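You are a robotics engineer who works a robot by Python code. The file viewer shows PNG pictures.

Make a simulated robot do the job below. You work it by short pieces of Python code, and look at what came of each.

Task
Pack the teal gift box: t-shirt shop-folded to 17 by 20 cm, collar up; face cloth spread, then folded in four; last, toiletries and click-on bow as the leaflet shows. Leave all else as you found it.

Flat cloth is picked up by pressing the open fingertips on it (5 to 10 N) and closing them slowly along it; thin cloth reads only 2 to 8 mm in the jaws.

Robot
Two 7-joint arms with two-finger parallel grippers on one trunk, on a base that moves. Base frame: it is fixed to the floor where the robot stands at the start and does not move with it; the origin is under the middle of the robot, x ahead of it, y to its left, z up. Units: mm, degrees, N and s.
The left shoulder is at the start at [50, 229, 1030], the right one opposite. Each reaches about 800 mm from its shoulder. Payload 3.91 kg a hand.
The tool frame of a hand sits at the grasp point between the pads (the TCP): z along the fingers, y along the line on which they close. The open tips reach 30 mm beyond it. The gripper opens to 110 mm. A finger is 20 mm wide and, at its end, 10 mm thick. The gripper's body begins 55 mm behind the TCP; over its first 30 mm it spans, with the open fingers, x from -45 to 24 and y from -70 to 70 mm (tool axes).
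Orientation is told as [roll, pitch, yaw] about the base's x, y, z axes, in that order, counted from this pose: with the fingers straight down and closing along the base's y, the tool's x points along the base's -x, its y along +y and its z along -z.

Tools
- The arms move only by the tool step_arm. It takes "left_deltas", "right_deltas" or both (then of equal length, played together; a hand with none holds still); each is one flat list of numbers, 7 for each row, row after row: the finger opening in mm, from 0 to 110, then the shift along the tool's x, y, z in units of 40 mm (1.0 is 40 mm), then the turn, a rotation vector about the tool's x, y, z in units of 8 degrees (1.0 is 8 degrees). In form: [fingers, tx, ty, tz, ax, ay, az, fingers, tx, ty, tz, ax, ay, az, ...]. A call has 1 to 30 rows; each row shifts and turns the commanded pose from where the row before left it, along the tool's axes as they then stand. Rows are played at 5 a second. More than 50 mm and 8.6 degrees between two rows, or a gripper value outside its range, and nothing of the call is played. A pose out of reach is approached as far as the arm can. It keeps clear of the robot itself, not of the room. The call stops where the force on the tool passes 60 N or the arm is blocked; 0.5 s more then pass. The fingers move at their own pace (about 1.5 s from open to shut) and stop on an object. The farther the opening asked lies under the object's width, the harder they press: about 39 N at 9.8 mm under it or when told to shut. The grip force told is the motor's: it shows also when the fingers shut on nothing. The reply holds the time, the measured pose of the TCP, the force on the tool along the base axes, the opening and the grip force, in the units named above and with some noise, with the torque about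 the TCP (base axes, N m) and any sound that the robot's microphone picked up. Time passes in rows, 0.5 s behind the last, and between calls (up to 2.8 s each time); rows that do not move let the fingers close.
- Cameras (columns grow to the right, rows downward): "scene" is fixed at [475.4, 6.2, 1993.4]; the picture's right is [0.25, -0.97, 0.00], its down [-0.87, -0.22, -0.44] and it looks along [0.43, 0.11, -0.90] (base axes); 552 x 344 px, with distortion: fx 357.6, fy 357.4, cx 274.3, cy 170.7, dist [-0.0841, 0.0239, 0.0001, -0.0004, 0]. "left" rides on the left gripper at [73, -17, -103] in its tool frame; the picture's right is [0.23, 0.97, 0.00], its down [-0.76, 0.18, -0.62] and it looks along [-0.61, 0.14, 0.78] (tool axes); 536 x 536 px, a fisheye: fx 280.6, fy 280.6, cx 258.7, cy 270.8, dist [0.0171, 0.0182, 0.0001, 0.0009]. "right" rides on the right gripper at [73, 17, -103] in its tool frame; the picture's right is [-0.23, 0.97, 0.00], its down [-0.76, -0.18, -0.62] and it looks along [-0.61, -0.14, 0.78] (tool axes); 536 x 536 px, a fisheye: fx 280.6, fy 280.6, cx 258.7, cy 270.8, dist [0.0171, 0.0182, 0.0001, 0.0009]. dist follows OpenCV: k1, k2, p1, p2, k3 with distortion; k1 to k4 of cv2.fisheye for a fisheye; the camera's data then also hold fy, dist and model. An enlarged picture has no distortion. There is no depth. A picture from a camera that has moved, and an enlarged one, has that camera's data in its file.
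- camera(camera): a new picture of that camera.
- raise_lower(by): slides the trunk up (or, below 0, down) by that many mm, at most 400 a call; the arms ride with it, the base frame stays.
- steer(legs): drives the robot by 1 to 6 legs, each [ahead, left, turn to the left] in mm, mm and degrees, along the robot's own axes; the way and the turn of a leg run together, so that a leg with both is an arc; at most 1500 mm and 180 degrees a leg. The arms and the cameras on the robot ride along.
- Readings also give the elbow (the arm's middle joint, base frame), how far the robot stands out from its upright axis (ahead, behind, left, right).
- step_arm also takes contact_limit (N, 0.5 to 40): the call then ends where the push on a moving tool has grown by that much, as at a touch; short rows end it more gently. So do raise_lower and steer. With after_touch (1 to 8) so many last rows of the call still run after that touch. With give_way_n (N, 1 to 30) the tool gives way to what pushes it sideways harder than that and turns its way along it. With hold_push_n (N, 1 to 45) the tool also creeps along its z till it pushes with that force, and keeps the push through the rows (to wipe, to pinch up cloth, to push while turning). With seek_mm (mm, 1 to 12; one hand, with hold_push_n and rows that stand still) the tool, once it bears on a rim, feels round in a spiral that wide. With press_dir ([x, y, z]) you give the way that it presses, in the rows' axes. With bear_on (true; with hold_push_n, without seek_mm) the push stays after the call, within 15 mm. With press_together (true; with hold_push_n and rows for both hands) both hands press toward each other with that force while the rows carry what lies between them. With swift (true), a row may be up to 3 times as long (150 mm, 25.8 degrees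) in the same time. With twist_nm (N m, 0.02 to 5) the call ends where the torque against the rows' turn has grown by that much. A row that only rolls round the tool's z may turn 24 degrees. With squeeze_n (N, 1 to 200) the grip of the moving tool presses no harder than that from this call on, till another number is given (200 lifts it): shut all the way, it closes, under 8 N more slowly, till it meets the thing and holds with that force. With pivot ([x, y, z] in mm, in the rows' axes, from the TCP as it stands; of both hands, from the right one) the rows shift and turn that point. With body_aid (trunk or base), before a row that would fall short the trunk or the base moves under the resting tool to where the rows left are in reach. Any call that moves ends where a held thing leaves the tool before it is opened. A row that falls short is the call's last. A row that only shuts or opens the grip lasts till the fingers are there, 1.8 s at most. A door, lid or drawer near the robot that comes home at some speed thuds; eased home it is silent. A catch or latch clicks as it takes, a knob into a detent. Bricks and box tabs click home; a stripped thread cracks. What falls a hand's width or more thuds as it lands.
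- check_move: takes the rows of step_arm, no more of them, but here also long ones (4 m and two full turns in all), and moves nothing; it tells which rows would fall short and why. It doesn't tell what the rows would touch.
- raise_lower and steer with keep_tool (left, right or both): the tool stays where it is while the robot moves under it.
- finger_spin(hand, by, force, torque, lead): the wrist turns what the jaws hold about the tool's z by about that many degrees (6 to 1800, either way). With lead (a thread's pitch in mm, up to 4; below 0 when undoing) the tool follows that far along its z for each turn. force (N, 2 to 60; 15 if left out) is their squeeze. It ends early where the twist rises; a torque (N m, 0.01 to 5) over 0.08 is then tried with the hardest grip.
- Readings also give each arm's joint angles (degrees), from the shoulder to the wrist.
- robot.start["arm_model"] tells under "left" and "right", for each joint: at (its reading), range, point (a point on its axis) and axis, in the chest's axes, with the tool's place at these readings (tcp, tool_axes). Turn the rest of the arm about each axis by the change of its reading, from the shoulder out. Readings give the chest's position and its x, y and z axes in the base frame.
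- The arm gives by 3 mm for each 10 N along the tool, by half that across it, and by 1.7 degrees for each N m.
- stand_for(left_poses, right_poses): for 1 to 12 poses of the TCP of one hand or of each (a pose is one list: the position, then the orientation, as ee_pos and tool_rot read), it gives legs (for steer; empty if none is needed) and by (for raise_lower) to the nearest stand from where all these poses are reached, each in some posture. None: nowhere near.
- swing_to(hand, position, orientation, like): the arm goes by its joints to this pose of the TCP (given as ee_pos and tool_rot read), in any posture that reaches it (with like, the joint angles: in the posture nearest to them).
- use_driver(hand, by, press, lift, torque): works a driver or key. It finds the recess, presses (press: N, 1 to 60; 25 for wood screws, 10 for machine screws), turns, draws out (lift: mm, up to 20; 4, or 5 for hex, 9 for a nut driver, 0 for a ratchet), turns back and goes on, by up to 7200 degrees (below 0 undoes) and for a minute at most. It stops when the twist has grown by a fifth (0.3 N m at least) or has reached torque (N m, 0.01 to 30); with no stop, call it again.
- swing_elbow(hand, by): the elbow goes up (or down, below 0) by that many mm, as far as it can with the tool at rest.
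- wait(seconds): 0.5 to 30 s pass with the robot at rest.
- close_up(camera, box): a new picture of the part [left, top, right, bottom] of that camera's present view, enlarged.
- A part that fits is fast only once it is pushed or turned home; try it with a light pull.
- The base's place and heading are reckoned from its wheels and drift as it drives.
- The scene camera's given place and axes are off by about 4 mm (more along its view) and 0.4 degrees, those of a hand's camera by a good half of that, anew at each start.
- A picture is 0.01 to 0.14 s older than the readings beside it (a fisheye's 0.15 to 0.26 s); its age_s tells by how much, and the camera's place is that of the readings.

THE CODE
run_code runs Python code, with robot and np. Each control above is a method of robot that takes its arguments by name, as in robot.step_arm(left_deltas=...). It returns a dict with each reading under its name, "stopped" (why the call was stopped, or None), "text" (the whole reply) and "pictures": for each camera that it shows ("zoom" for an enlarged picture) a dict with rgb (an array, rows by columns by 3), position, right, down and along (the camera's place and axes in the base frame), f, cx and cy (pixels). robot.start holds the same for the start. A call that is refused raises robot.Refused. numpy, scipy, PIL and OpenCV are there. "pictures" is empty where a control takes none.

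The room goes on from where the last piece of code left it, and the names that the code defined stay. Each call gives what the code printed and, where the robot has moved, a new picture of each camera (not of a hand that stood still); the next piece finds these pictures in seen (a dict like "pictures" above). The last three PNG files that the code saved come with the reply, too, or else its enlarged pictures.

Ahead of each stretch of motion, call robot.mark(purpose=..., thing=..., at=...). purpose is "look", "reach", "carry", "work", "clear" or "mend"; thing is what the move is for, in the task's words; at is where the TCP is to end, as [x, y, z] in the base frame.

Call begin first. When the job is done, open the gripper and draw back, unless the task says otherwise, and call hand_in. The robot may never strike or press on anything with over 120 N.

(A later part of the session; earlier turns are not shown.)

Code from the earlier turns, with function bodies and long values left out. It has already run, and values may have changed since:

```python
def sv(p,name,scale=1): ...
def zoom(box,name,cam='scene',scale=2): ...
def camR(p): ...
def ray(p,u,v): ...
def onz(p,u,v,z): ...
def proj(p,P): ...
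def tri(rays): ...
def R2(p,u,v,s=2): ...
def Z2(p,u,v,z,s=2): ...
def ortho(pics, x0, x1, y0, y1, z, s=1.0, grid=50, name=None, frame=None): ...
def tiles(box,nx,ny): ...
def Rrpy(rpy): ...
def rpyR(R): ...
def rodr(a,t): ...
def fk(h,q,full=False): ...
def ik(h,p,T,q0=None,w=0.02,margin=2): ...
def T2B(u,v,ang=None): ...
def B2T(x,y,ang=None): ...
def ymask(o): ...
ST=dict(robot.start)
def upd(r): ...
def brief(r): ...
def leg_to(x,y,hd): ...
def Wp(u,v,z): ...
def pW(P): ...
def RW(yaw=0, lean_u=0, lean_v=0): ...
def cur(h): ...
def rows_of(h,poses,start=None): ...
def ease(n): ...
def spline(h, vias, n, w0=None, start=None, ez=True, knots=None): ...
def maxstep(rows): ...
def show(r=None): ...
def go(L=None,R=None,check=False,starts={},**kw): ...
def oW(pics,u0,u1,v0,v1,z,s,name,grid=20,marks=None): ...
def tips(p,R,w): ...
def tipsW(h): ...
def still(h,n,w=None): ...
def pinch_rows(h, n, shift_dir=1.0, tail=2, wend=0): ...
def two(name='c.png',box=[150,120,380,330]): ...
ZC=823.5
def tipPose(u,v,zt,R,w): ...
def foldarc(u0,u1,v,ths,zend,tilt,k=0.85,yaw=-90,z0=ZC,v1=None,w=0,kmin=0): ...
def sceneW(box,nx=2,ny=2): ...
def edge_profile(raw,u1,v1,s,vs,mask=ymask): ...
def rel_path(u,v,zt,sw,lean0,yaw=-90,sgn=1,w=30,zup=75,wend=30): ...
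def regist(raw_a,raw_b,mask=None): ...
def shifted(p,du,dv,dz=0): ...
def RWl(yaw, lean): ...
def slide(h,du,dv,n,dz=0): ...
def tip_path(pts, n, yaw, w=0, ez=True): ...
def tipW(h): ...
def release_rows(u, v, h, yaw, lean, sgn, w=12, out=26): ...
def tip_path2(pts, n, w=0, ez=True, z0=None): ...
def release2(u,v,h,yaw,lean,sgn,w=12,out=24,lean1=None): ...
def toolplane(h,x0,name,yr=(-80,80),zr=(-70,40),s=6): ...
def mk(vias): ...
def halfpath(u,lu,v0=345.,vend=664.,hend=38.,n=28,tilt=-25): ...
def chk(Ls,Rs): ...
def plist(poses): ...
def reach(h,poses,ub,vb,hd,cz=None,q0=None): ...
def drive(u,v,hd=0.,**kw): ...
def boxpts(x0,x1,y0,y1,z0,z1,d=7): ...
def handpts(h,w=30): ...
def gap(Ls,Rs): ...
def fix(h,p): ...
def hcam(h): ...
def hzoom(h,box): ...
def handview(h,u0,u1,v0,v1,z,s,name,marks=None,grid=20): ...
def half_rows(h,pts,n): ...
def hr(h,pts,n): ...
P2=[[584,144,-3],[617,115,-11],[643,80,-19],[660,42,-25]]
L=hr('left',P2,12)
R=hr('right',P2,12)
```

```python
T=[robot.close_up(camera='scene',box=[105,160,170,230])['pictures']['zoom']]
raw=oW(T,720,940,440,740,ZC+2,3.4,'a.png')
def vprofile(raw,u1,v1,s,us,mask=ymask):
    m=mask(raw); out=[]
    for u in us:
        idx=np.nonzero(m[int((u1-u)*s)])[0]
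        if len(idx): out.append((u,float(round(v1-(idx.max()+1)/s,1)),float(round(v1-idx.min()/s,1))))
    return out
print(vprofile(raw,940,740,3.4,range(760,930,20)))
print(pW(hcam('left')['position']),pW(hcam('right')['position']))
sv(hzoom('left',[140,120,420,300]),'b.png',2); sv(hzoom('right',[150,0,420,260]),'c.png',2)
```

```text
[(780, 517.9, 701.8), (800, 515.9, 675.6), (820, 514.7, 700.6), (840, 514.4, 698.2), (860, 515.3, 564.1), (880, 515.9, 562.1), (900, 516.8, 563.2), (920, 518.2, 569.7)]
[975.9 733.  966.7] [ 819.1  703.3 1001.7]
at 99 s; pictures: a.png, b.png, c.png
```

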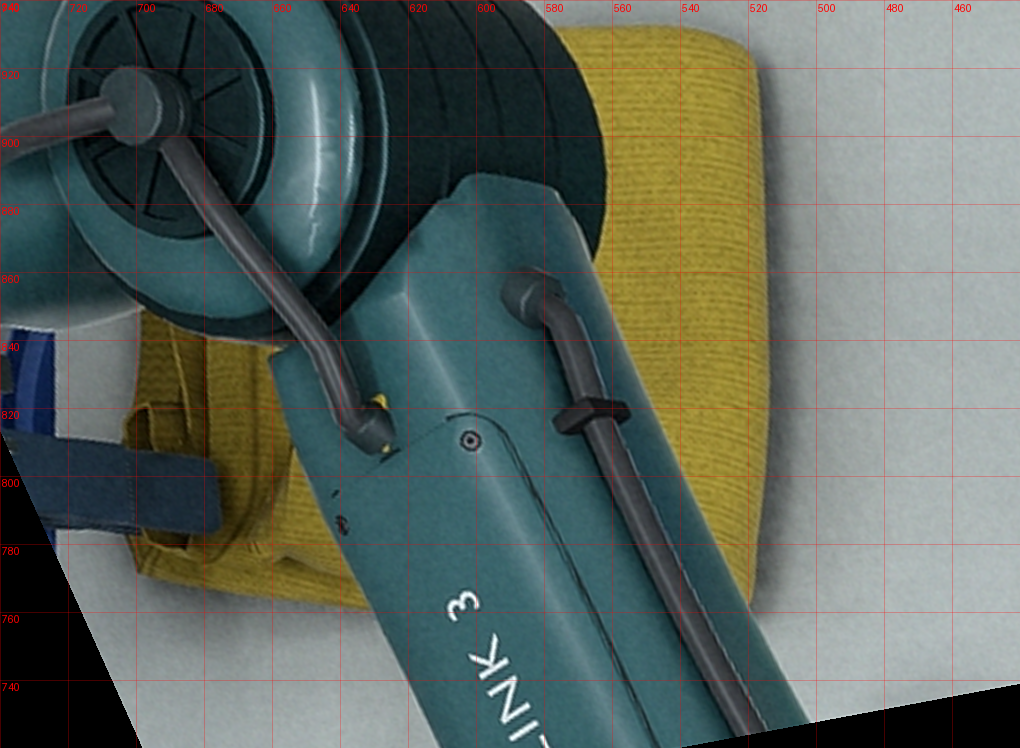

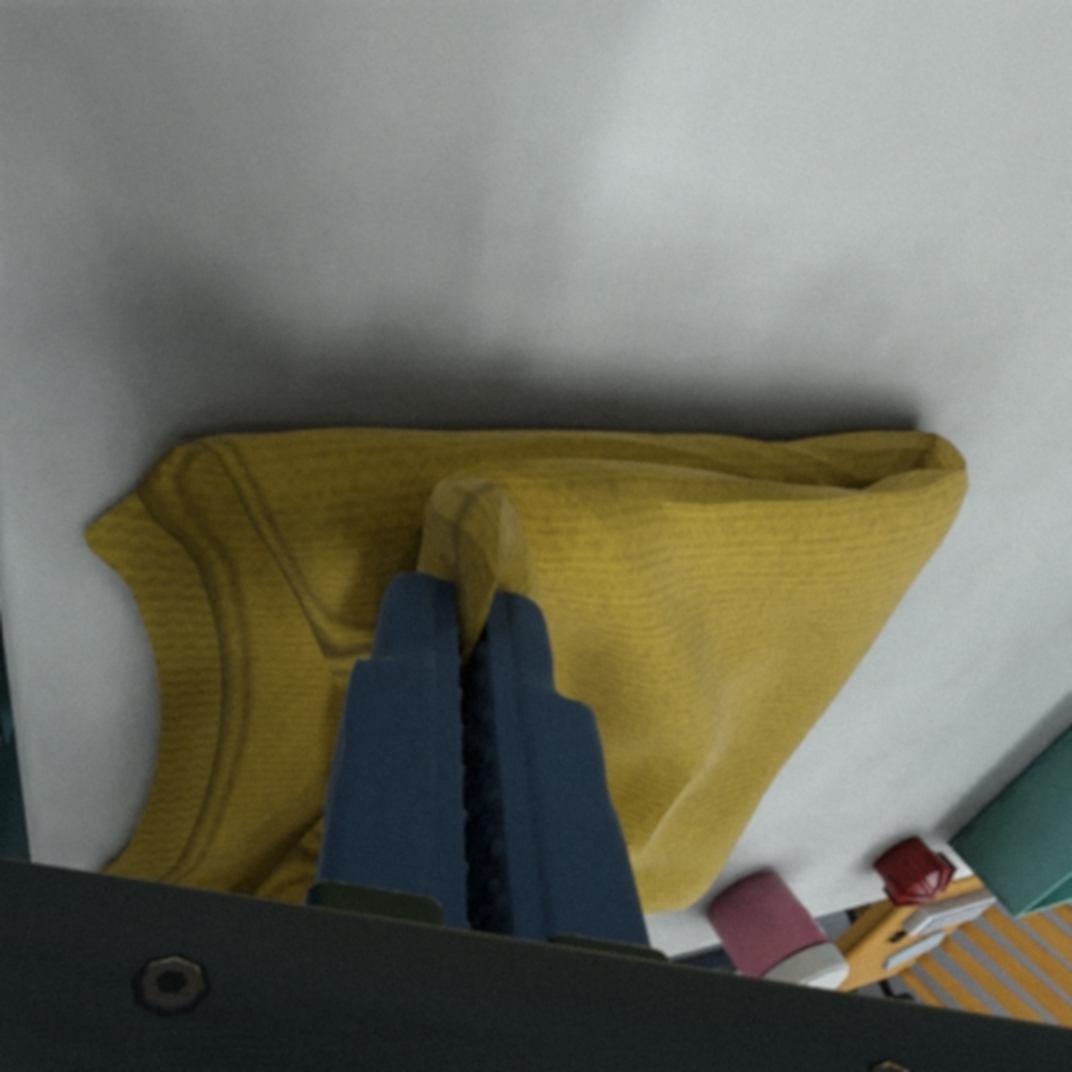

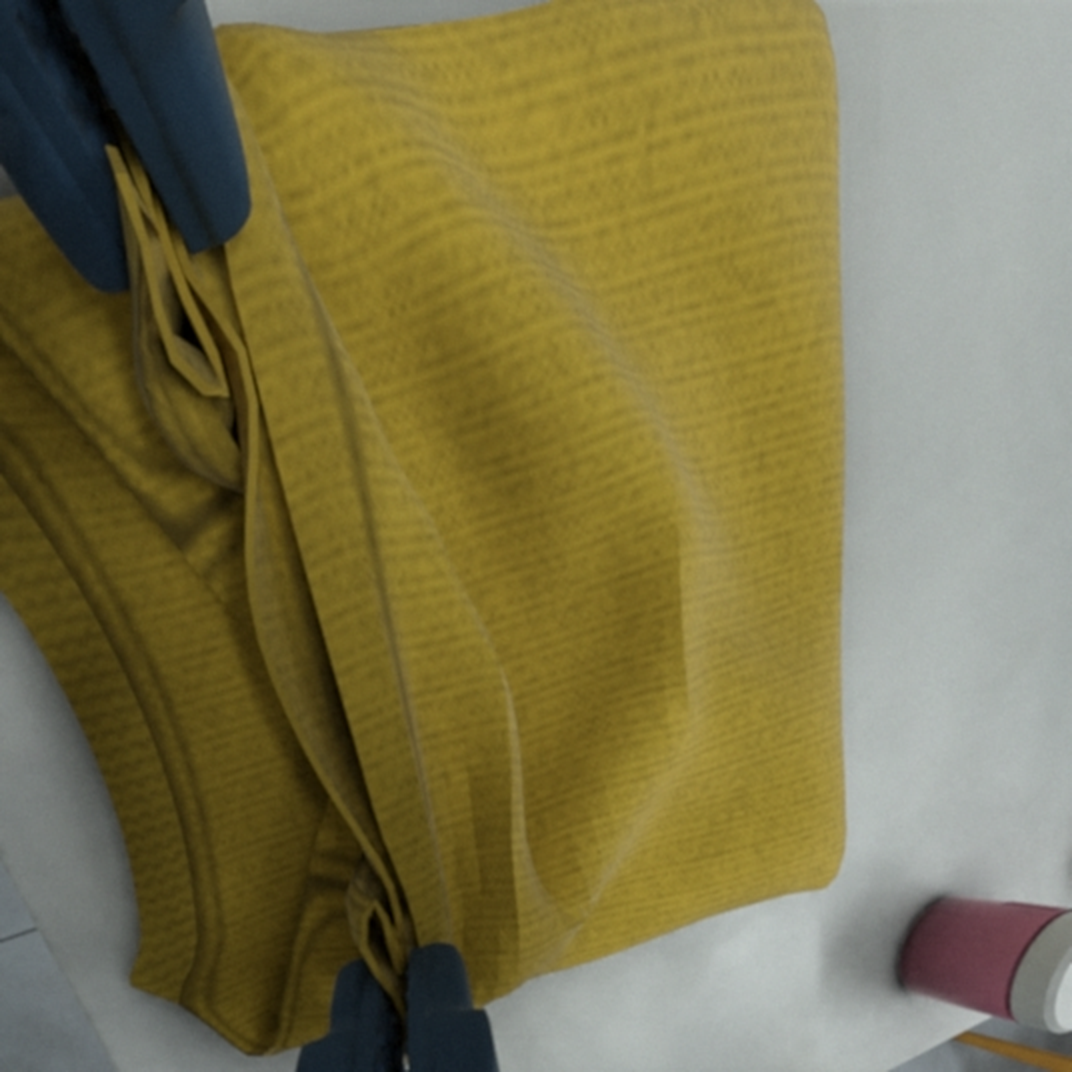

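```python
def hrel(h):
    u,dv,lu={'left':(887.4,0,-8),'right':(765.5,2,8)}[h]; rows=[]
    for v,hh,t in((664,36,-24.5),(669,28,-23),(672,23,-22)): rows.append(tipPose(u,v+dv,ZC+hh,RW(-180,lu,t),0))
    R=RW(-180,lu,-22); tp=Wp(u,672+dv,ZC+23)
    for ww in (7,13): rows.append((tp+R[:,1]*(ww-3)/2-R[:,2]*30,R,ww))
    tp=tp+R[:,1]*5
    for f,dz in((0.3,-2),(0.65,-3),(1.0,0)):
        Rr=RW(-180,lu,-22+8*f); rows.append((tp+Wp(0,26*f,dz)-Rr[:,2]*30,Rr,13))
    rows+=spline(h,mk([[u,697,50,-180,lu,-8,16],[u,660,85,-180,lu,-2,26],[u,570,90,-180,lu,4,36]]),11,start=rows[-1][:2],w0=13)
    return rows
L=hrel('left'); R=hrel('right'); print(gap(L,R)); r=go(L,R,check=True)
if 'every row' in r['text']:
    robot.mark(purpose='clear',thing='t-shirt (let go of hem)',at=list(L[-1][0]))
    r=go(L,R)
    _=handview('left',720,940,440,740,ZC+12,3.4,'a.png')
    _=handview('right',720,940,440,740,ZC+12,3.4,'b.png')
```

```text
[16. 16. 16. 16. 16. 16. 16. 17. 16. 16. 16. 16. 16. 16. 16. 16. 16. 16.
 16.]
{'left_deltas': array([23.5,  2.8]), 'right_deltas': array([23.1,  2.8])}
every row is in reach
t=103.7 stopped=None
  left W [891.6 567.2 943.1] rpyW [  -3.7   -8.  -179.6] F [-0.6, 0.0, -0.6] w 36.0 gf 0.1 elbW [ 793.4  829.  1137. ] q [  94.   10.  -93.   80.  100.  -95. -110.]
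  right W [760.8 568.4 943.3] rpyW [ -3.9   7.6 179.7] F [-0.7, 0.2, -0.9] w 36.3 gf 0.1 elbW [ 787.1  260.5 1158. ] q [ 98.  18. -94. 122. -93.  83. 105.]
  >> left joints allow a turn about the tool's z of: [60.0, -290.0] | right joints allow a turn about the tool's z of: [70.0, -270.0]
at 104 s; pictures: scene, right, left, a.png, b.png
```

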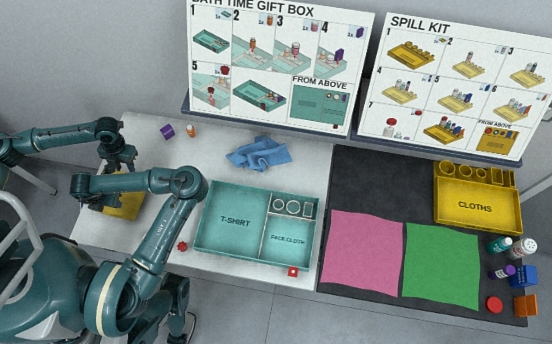

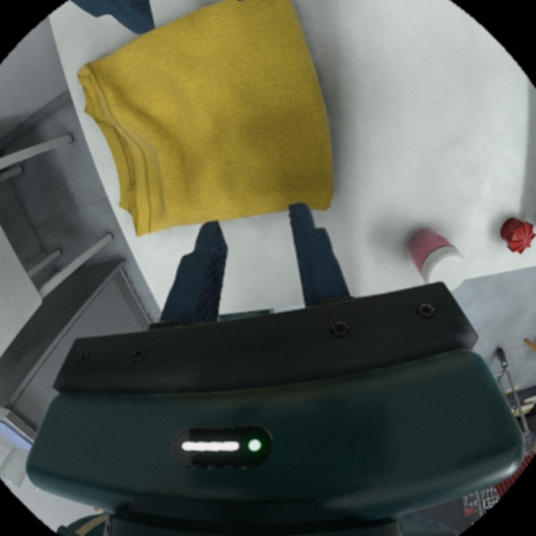

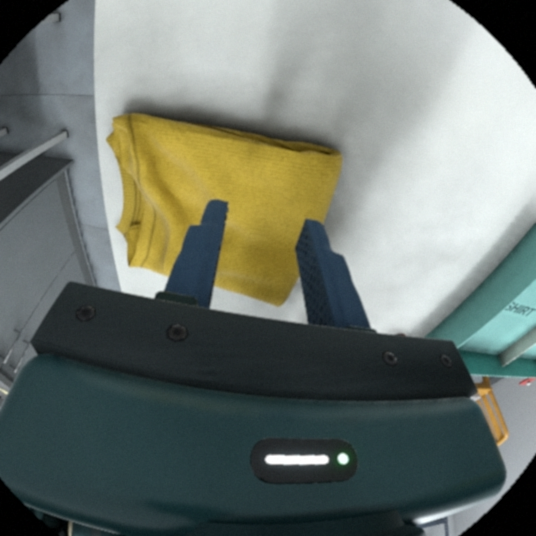

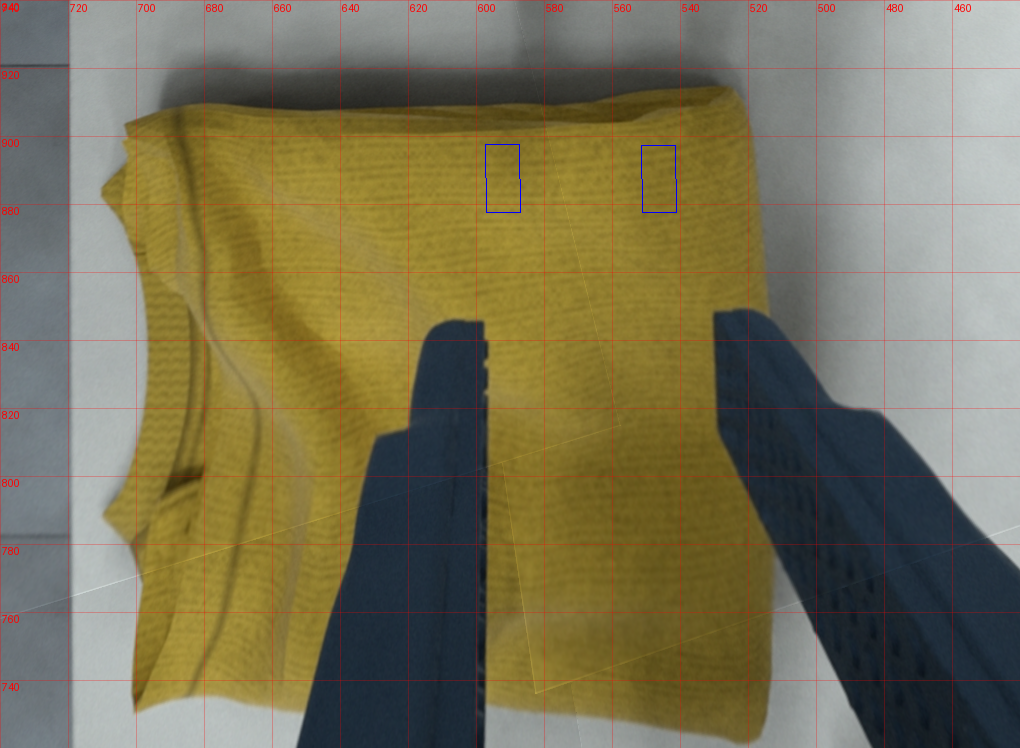

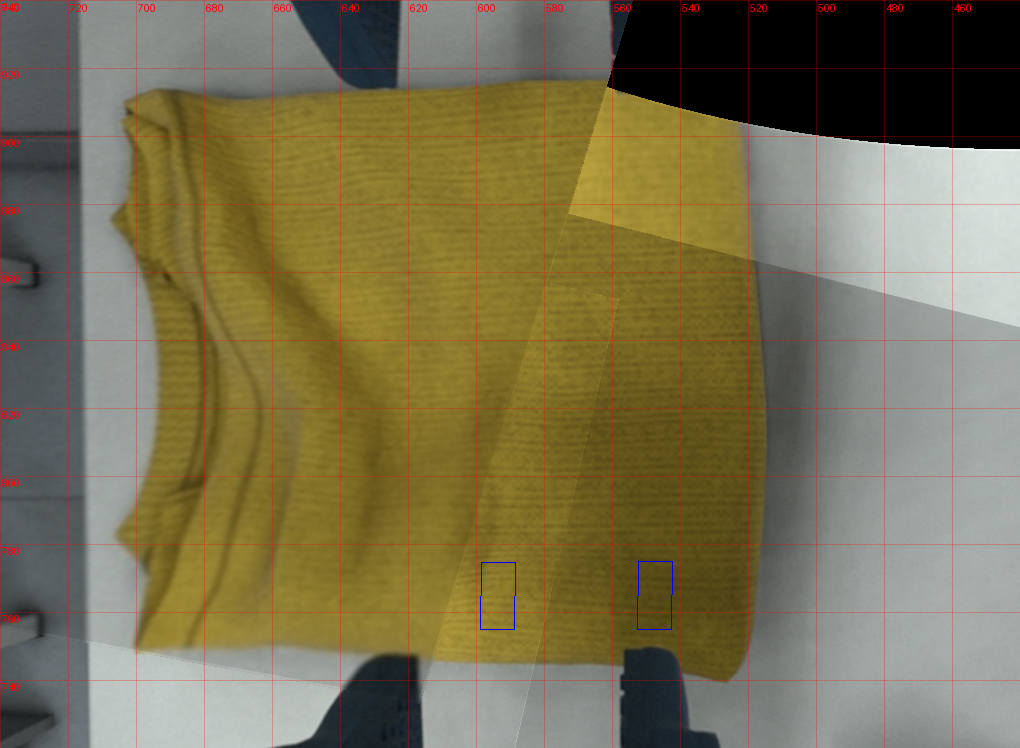

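```python
L=spline('left',mk([[891,660,70,-180,-8,-8,38],[892,694,36,-180,-8,-15,39]]),9)
R=spline('right',mk([[764,660,70,-180,8,-8,37],[763,693,36,-180,8,-15,37]]),9)
print(gap(L,R))
chk(L+mk([[892,691,3,-180,-8,-15,39],[892,677,6,-180,-8,-21,0],[892,660,60,-180,-8,-15,0],[890,600,150,-180,-8,-5,0],[888,560,250,-180,-8,0,0]]),
    R+mk([[763,690,3,-180,8,-15,37],[763,676,6,-180,8,-21,0],[763,660,60,-180,8,-15,0],[761,600,150,-180,8,-5,0],[759,560,250,-180,8,0,0]]))
```

```text
[16. 17. 18. 19. 21. 22. 22. 23. 23.]
every row is in reach
at 104 s; pictures: scene
```

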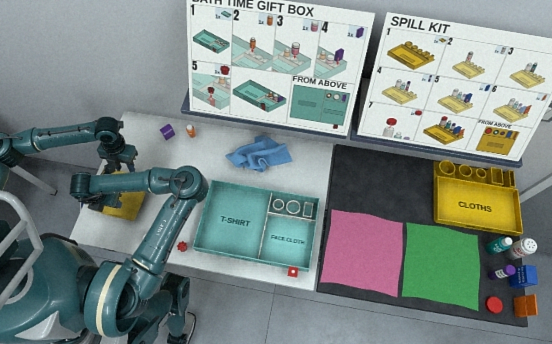

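```python
robot.mark(purpose='reach',thing='folded t-shirt (shoulder corners)',at=list(Wp(896,699,856)))
r=go(L,R)
_=handview('left',820,960,620,760,ZC+1,5,'a.png',grid=10)
_=handview('right',700,840,620,760,ZC+1,5,'b.png',grid=10)
two(box=[120,80,400,330]); print(tipW('left'),tipW('right'))
```

```text
t=106.0 stopped=None
  left W [896.5 702.7 889. ] rpyW [ 14.8  -8.1 178.7] F [-0.6, -0.3, -0.9] w 38.9 gf 0.0 elbW [ 731.9  981.4 1093. ] q [  84.   40.  -90.   95.  100.  -79. -128.]
  right W [759.3 701.  888. ] rpyW [  15.1    8.1 -178.9] F [-1.0, 0.2, -0.7] w 36.3 gf 0.1 elbW [ 772.8  459.7 1137. ] q [  94.  -20. -103.   83.  -89.   93.  102.]
  >> left joints allow a turn about the tool's z of: [40.0, -320.0] | right joints allow a turn about the tool's z of: [70.0, -270.0]
[892.2 695.1  36.8] [763.5 693.2  35.8]
at 106 s; pictures: scene, right, left, a.png, b.png, c.png
```

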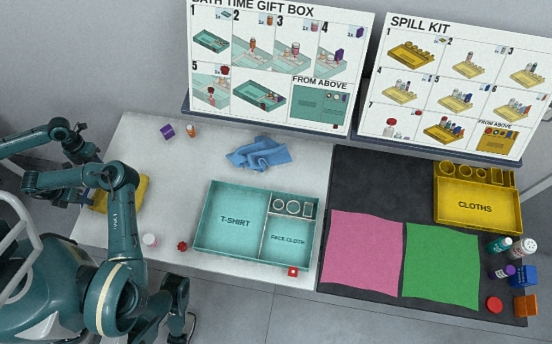

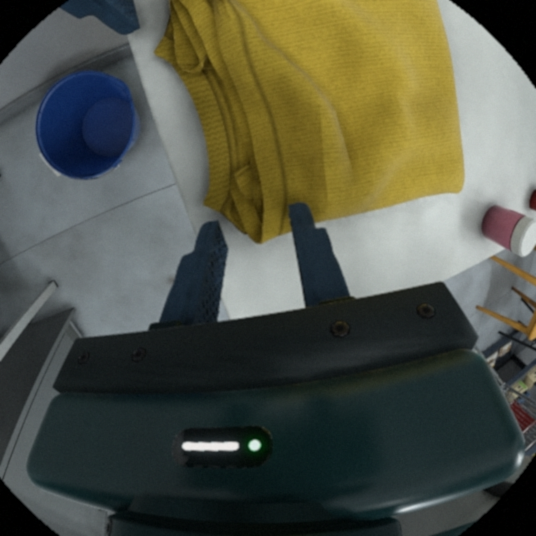

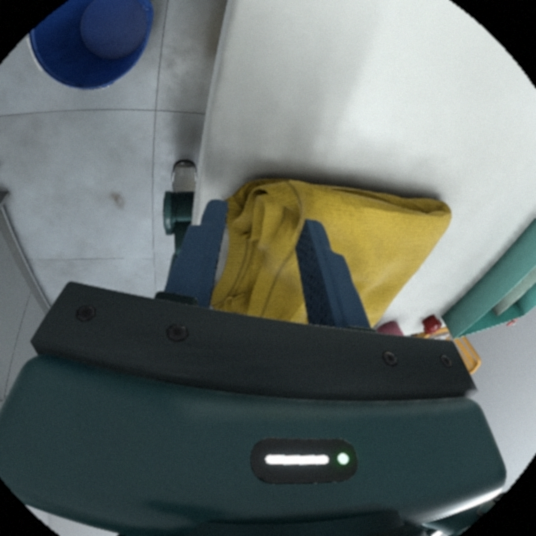

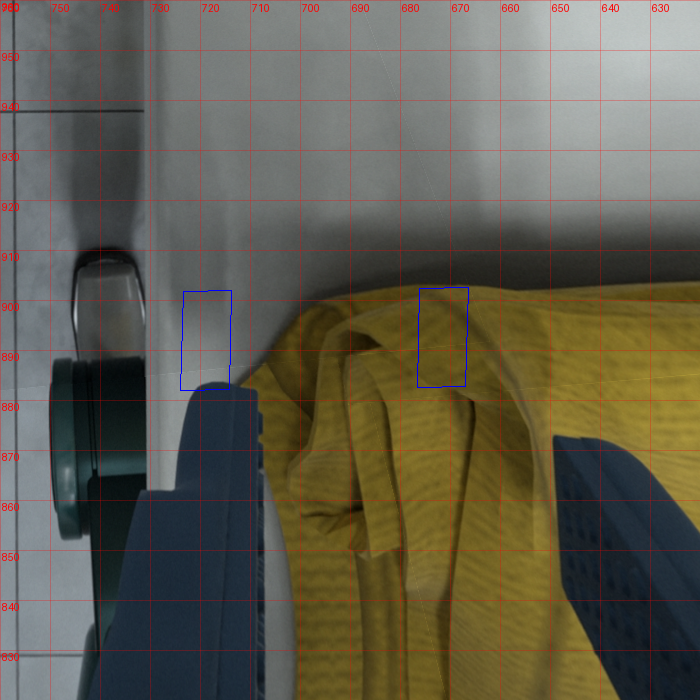

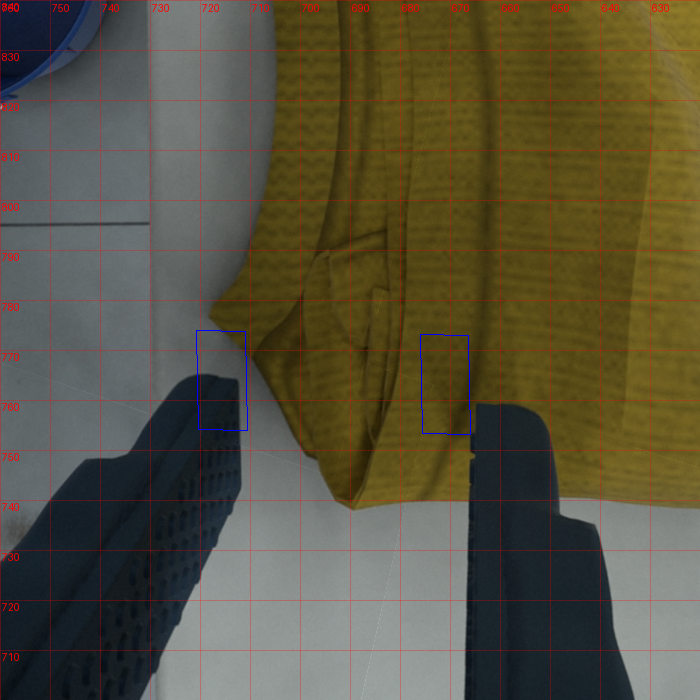

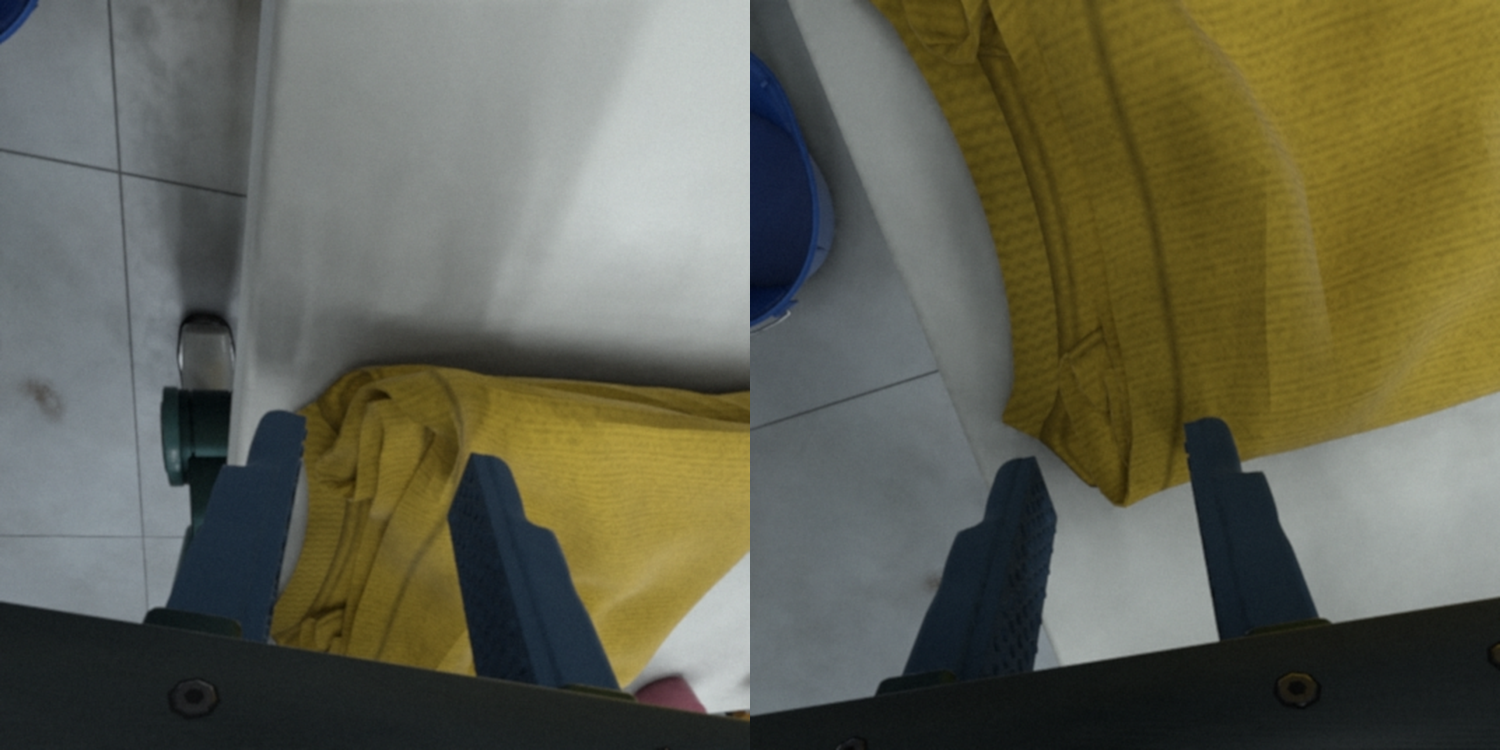

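```python
L=spline('left',mk([[893,693,13,-180,-8,-15,44]]),4); R=spline('right',mk([[760,693.5,13,-180,8,-15,43]]),4)
r=go(L,R)
r=go(still('left',6),still('right',6),hold_push_n=7); two(box=[120,80,400,330])
print(tipW('left'),tipW('right'))
```

```text
t=107.3 stopped=None
  left W [897.8 700.2 865. ] rpyW [ 15.3  -8.  179.2] F [-0.5, -0.1, -0.4] w 44.2 gf 0.0 elbW [ 731.8  978.3 1080.9] q [  81.   40.  -91.   94.   98.  -77. -129.]
  right W [756.3 701.8 865.4] rpyW [  15.2    7.6 -178.8] F [-0.7, 0.3, -0.8] w 43.6 gf 0.0 elbW [ 771.2  462.8 1125. ] q [  92.  -20. -105.   82.  -90.   91.  102.]
  >> left joints allow a turn about the tool's z of: [40.0, -300.0] | right joints allow a turn about the tool's z of: [70.0, -270.0]
t=108.7 stopped=None
  left W [896.4 699.2 859.8] rpyW [ 14.8  -7.7 179.2] F [-0.5, 2.3, 7.6] w 44.2 gf 0.1 elbW [ 732.7  977.4 1078. ] q [  80.   40.  -91.   94.   97.  -76. -128.]
  right W [757.1 699.6 859.2] rpyW [  14.7    7.6 -178.9] F [-0.4, 0.4, 7.9] w 43.2 gf 0.1 elbW [ 772.9  460.5 1121.2] q [  91.  -20. -106.   82.  -91.   90.  102.]
  >> left joints allow a turn about the tool's z of: [40.0, -300.0] | right joints allow a turn about the tool's z of: [70.0, -270.0]
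[892.4 691.5   7.6] [761.1 692.1   6.9]
at 109 s; pictures: scene, right, left, c.png
```

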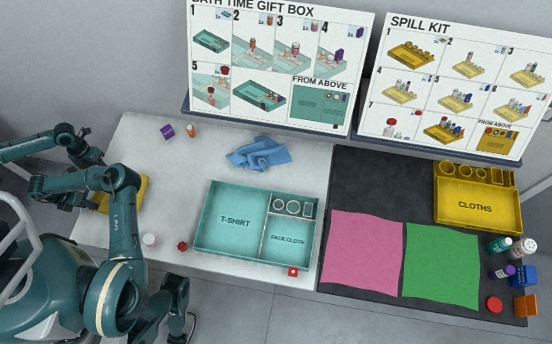

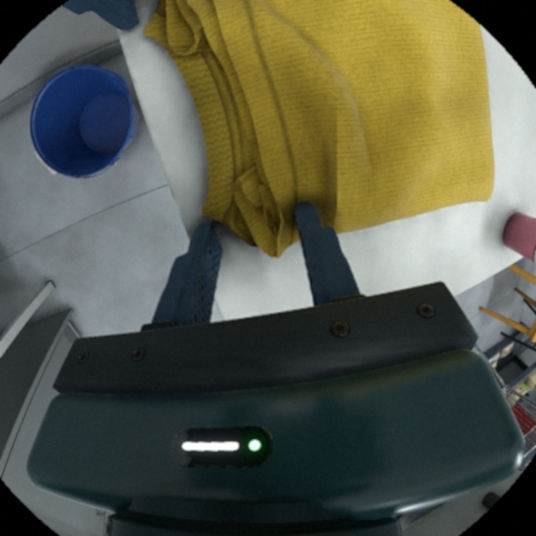

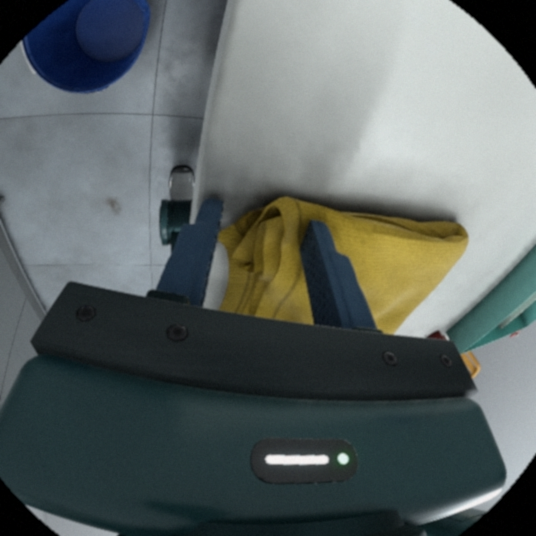

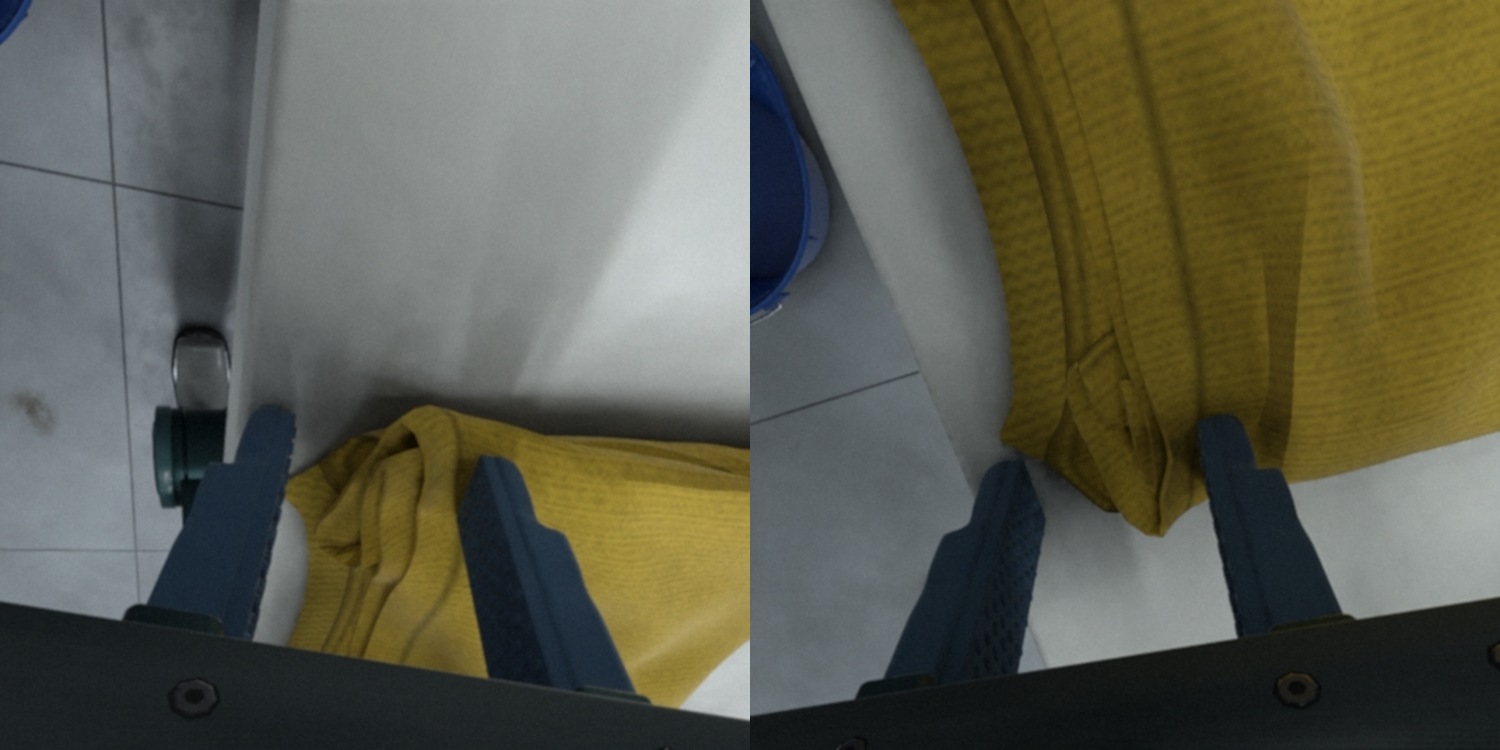

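```python
def scoop(h,lu,seq):
    p,R=cur(h); w0=ST[h+'_gripper_width']+2.5
    piv=p+R[:,2]*30+R[:,1]*w0/2   # inner finger's pad edge (tool +y)
    out=[]
    for w,t,dv in seq:
        Rr=RW(-180,lu,-t); wt=max(w,9)+2.5
        out.append((piv+Wp(0,dv,0)-Rr[:,1]*wt/2-Rr[:,2]*30,Rr,w))
    return out
seq=[(40,17.5,-4),(36,19.3,-9),(32,21.5,-14),(28,24,-19),(24,26,-22),(19,27,-24),(14,27,-24),(8,27,-24),(0,27,-24),(0,27,-24),(0,27,-24)]
L=scoop('left',-8,seq); R=scoop('right',8,seq); print(gap(L,R)); r=go(L,R,check=True)
if 'every row' in r['text']:
    robot.mark(purpose='work',thing='folded t-shirt (pinch shoulders and hem)',at=list(L[-1][0]))
    r=go(L,R); two(box=[120,80,400,330]); print(tipW('left'),tipW('right'))
```

```text
[25. 25. 25. 25. 25. 25. 25. 25. 25. 25. 25.]
{'left_deltas': array([6.2, 2.8]), 'right_deltas': array([6.2, 2.9])}
every row is in reach
t=111.6 stopped=None
  left W [896.  662.7 858.5] rpyW [ 27.5  -7.7 177.9] F [-0.1, -0.5, 1.7] w 4.0 gf 38.9 elbW [ 727.5  977.6 1055.9] q [  75.   40.  -86.   93.  102.  -69. -133.]
  right W [757.  663.8 858.5] rpyW [  27.7    7.9 -178.3] F [-0.7, -0.4, 0.7] w 5.3 gf 31.6 elbW [ 768.7  470.  1124.1] q [  92.  -22. -110.   81.  -87.   99.  102.]
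  >> left joints allow a turn about the tool's z of: [40.0, -330.0] | right joints allow a turn about the tool's z of: [70.0, -270.0]
[891.9 649.    8.6] [761.  649.9   8.7]
at 112 s; pictures: scene, right, left, c.png
```

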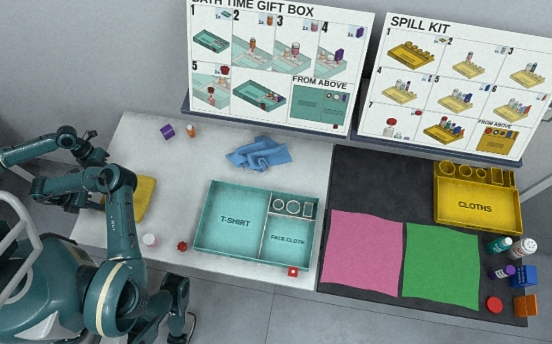

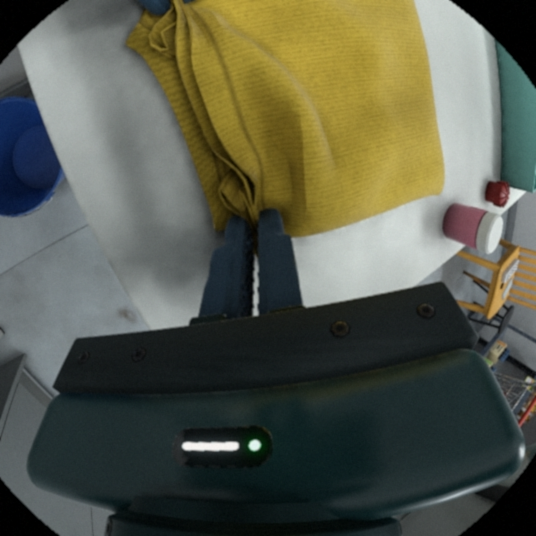

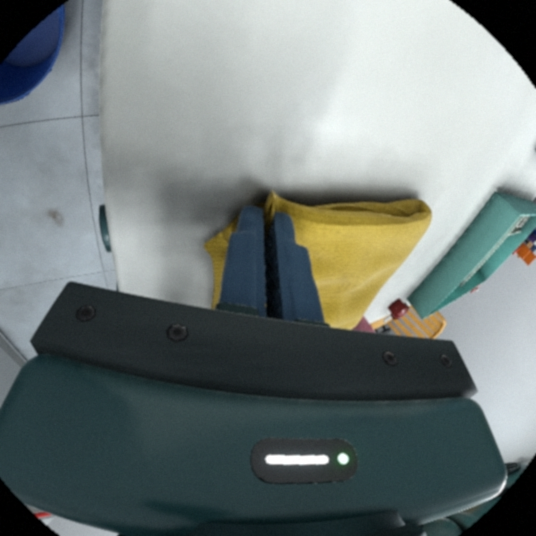

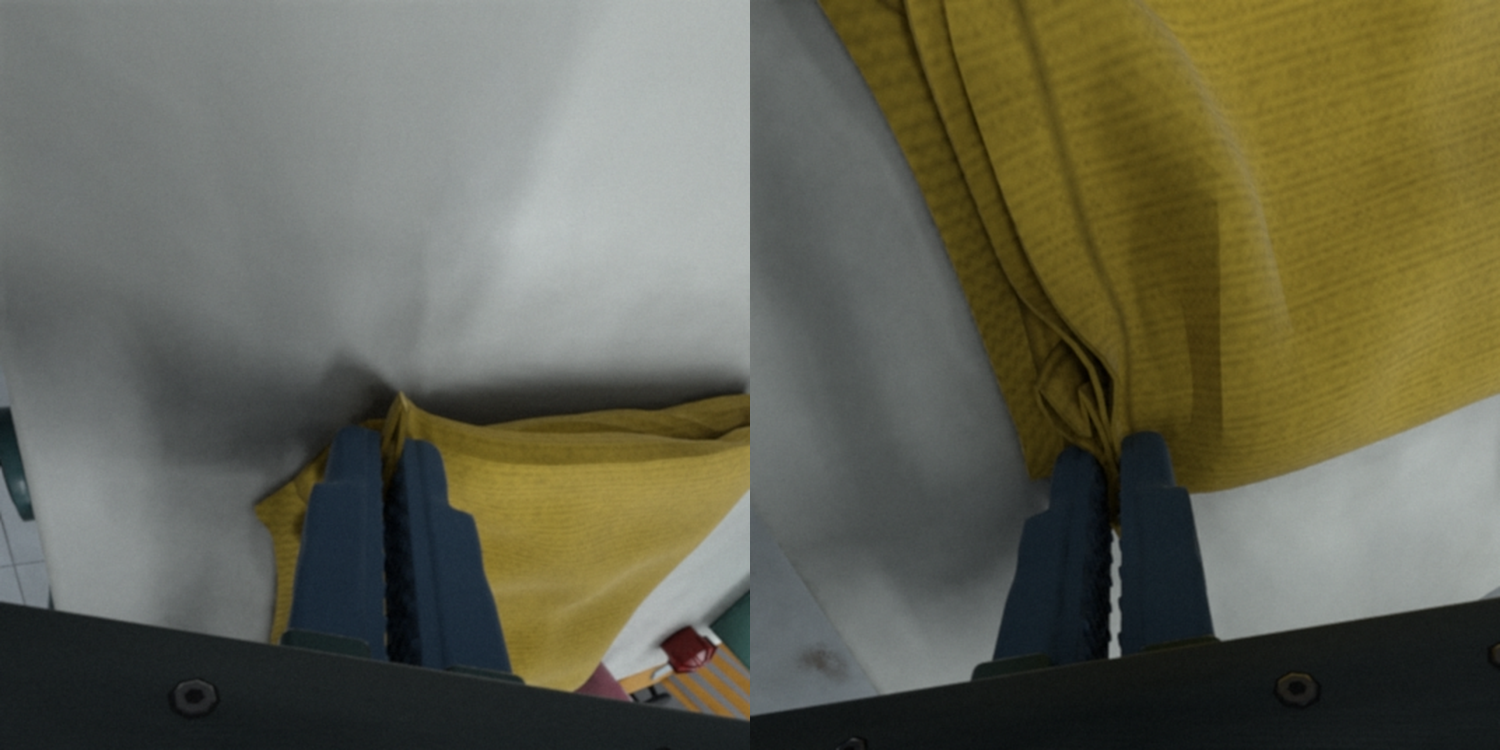

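```python
robot.mark(purpose='mend',thing='folded t-shirt (slide its end over the table edge for a grip on all layers)',at=list(Wp(896,738,858)))
r=drive(434,692,0,keep_tool='both')
print(tipW('left'),tipW('right'))
_=handview('left',820,960,610,750,ZC-1,5,'a.png',grid=10)
_=handview('right',720,900,590,750,ZC-1,4.5,'b.png',grid=10)
```

```text
t=114.9 stopped=None
  left W [896.2 662.7 858.3] rpyW [ 27.6  -7.8 178.1] F [-0.6, 0.0, 1.8] w 4.0 gf 38.9 elbW [ 777.  1011.5 1048.9] q [  76.   20.  -87.   85.   98.  -66. -120.]
  right W [756.6 664.2 858.7] rpyW [  27.7    8.2 -178.3] F [-0.6, -0.2, 0.1] w 5.3 gf 31.5 elbW [ 794.6  484.5 1146.9] q [  96.   -0. -113.  109.  -91.   95.  108.]
  base W [436.  697.3] hd -0.6
[892.1 648.9   8.5] [760.8 650.3   8.9]
at 115 s; pictures: scene, a.png, b.png
```

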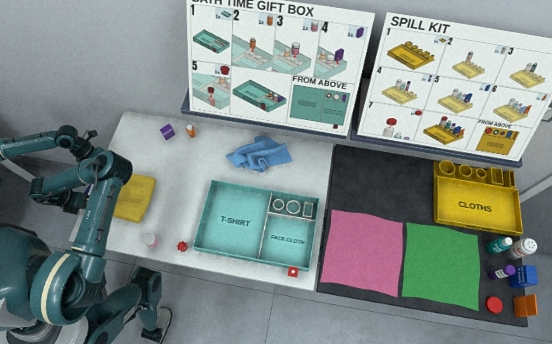

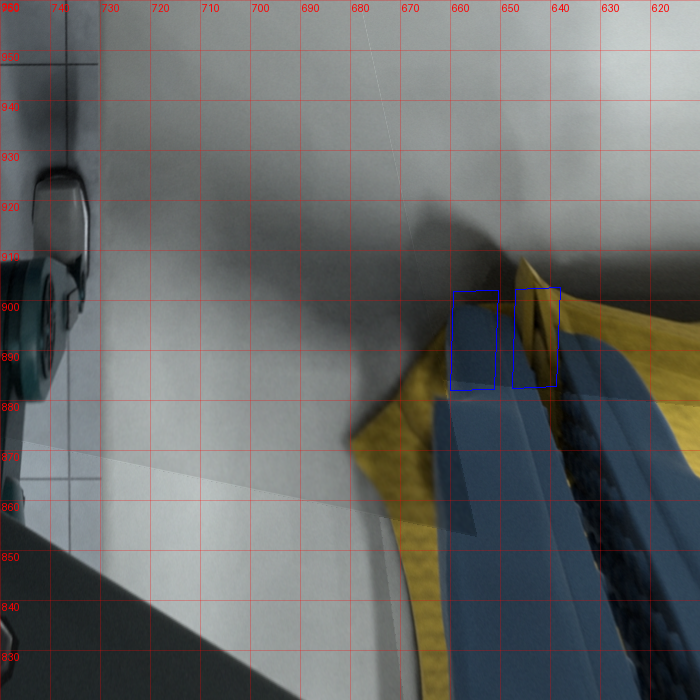

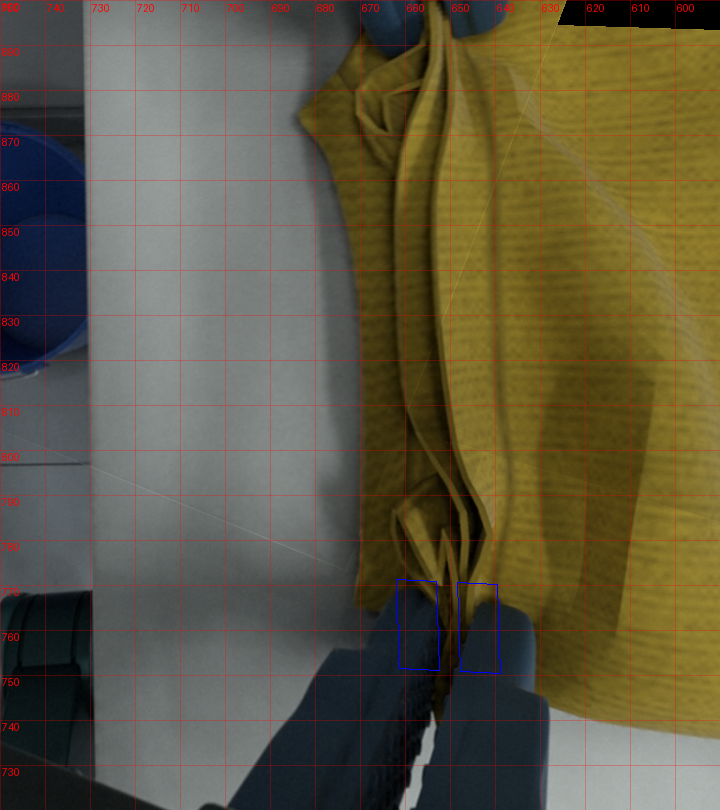

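```python
def inner_piv(h):
    p,R=cur(h); return p+R[:,2]*30+R[:,1]*(ST[h+'_gripper_width']+2.5)/2
def from_piv(piv,lu,t,w,wmin=0):
    Rr=RW(-180,lu,-t); return (piv-Rr[:,1]*(max(w,wmin)+2.5)/2-Rr[:,2]*30,Rr,w)
def unscoop(h,lu):
    pv=inner_piv(h); print(h,'inner edge',pW(pv)-[0,0,ZC])
    return [from_piv(pv+Wp(0,dv,dz),lu,t,w) for w,t,dv,dz in[(12,25,0,1),(20,21,0,1.5),(29,16.5,0,1.5),(38,13,0,1.5),(47,10.5,0,2),(55,9,0,4),(60,8,-2,14),(60,8,-6,24),(60,8,-9,29)]]
L=unscoop('left',-8); R=unscoop('right',8); print(gap(L,R)); r=go(L,R,check=True)
if 'every row' in r['text']:
    r=go(L,R)
    _=handview('left',820,960,600,740,ZC-1,5,'a.png',grid=10)
    _=handview('right',720,920,460,740,ZC-1,3.6,'b.png',grid=10)
    T=[robot.close_up(camera='scene',box=[105,160,170,230])['pictures']['zoom']]
    raw=oW(T,720,940,440,740,ZC+2,3.4,'c.png'); print(vprofile(raw,940,740,3.4,range(760,930,20)))
```

```text
left inner edge [892.2 646.   10. ]
right inner edge [760.6 646.9  10.7]
[25. 25. 25. 25. 25. 25. 25. 25. 25.]
{'left_deltas': array([10.8,  4.5]), 'right_deltas': array([10.8,  4.5])}
every row is in reach
t=117.3 stopped=None
  left W [896.5 672.2 888. ] rpyW [  8.   -8.1 179.3] F [-0.7, 0.1, -0.8] w 60.4 gf 0.0 elbW [ 794.2  969.4 1093.2] q [  85.   12.  -91.   80.   96.  -82. -113.]
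  right W [757.  672.9 888.4] rpyW [   8.1    8.  -179.3] F [-0.8, 0.2, -1.1] w 60.1 gf 0.0 elbW [ 789.3  416.5 1157.1] q [  98.   12. -106.  120.  -96.   84.  107.]
  >> left joints allow a turn about the tool's z of: [60.0, -290.0] | right joints allow a turn about the tool's z of: [60.0, -280.0]
[(760, 495.6, 547.9), (780, 493.2, 545.9), (800, 491.2, 718.5), (820, 489.4, 720.6), (840, 489.4, 667.6), (860, 490.0, 669.1), (880, 490.3, 517.4), (900, 490.9, 508.5), (920, 493.8, 505.9)]
at 117 s; pictures: scene, right, left, a.png, b.png, c.png
```

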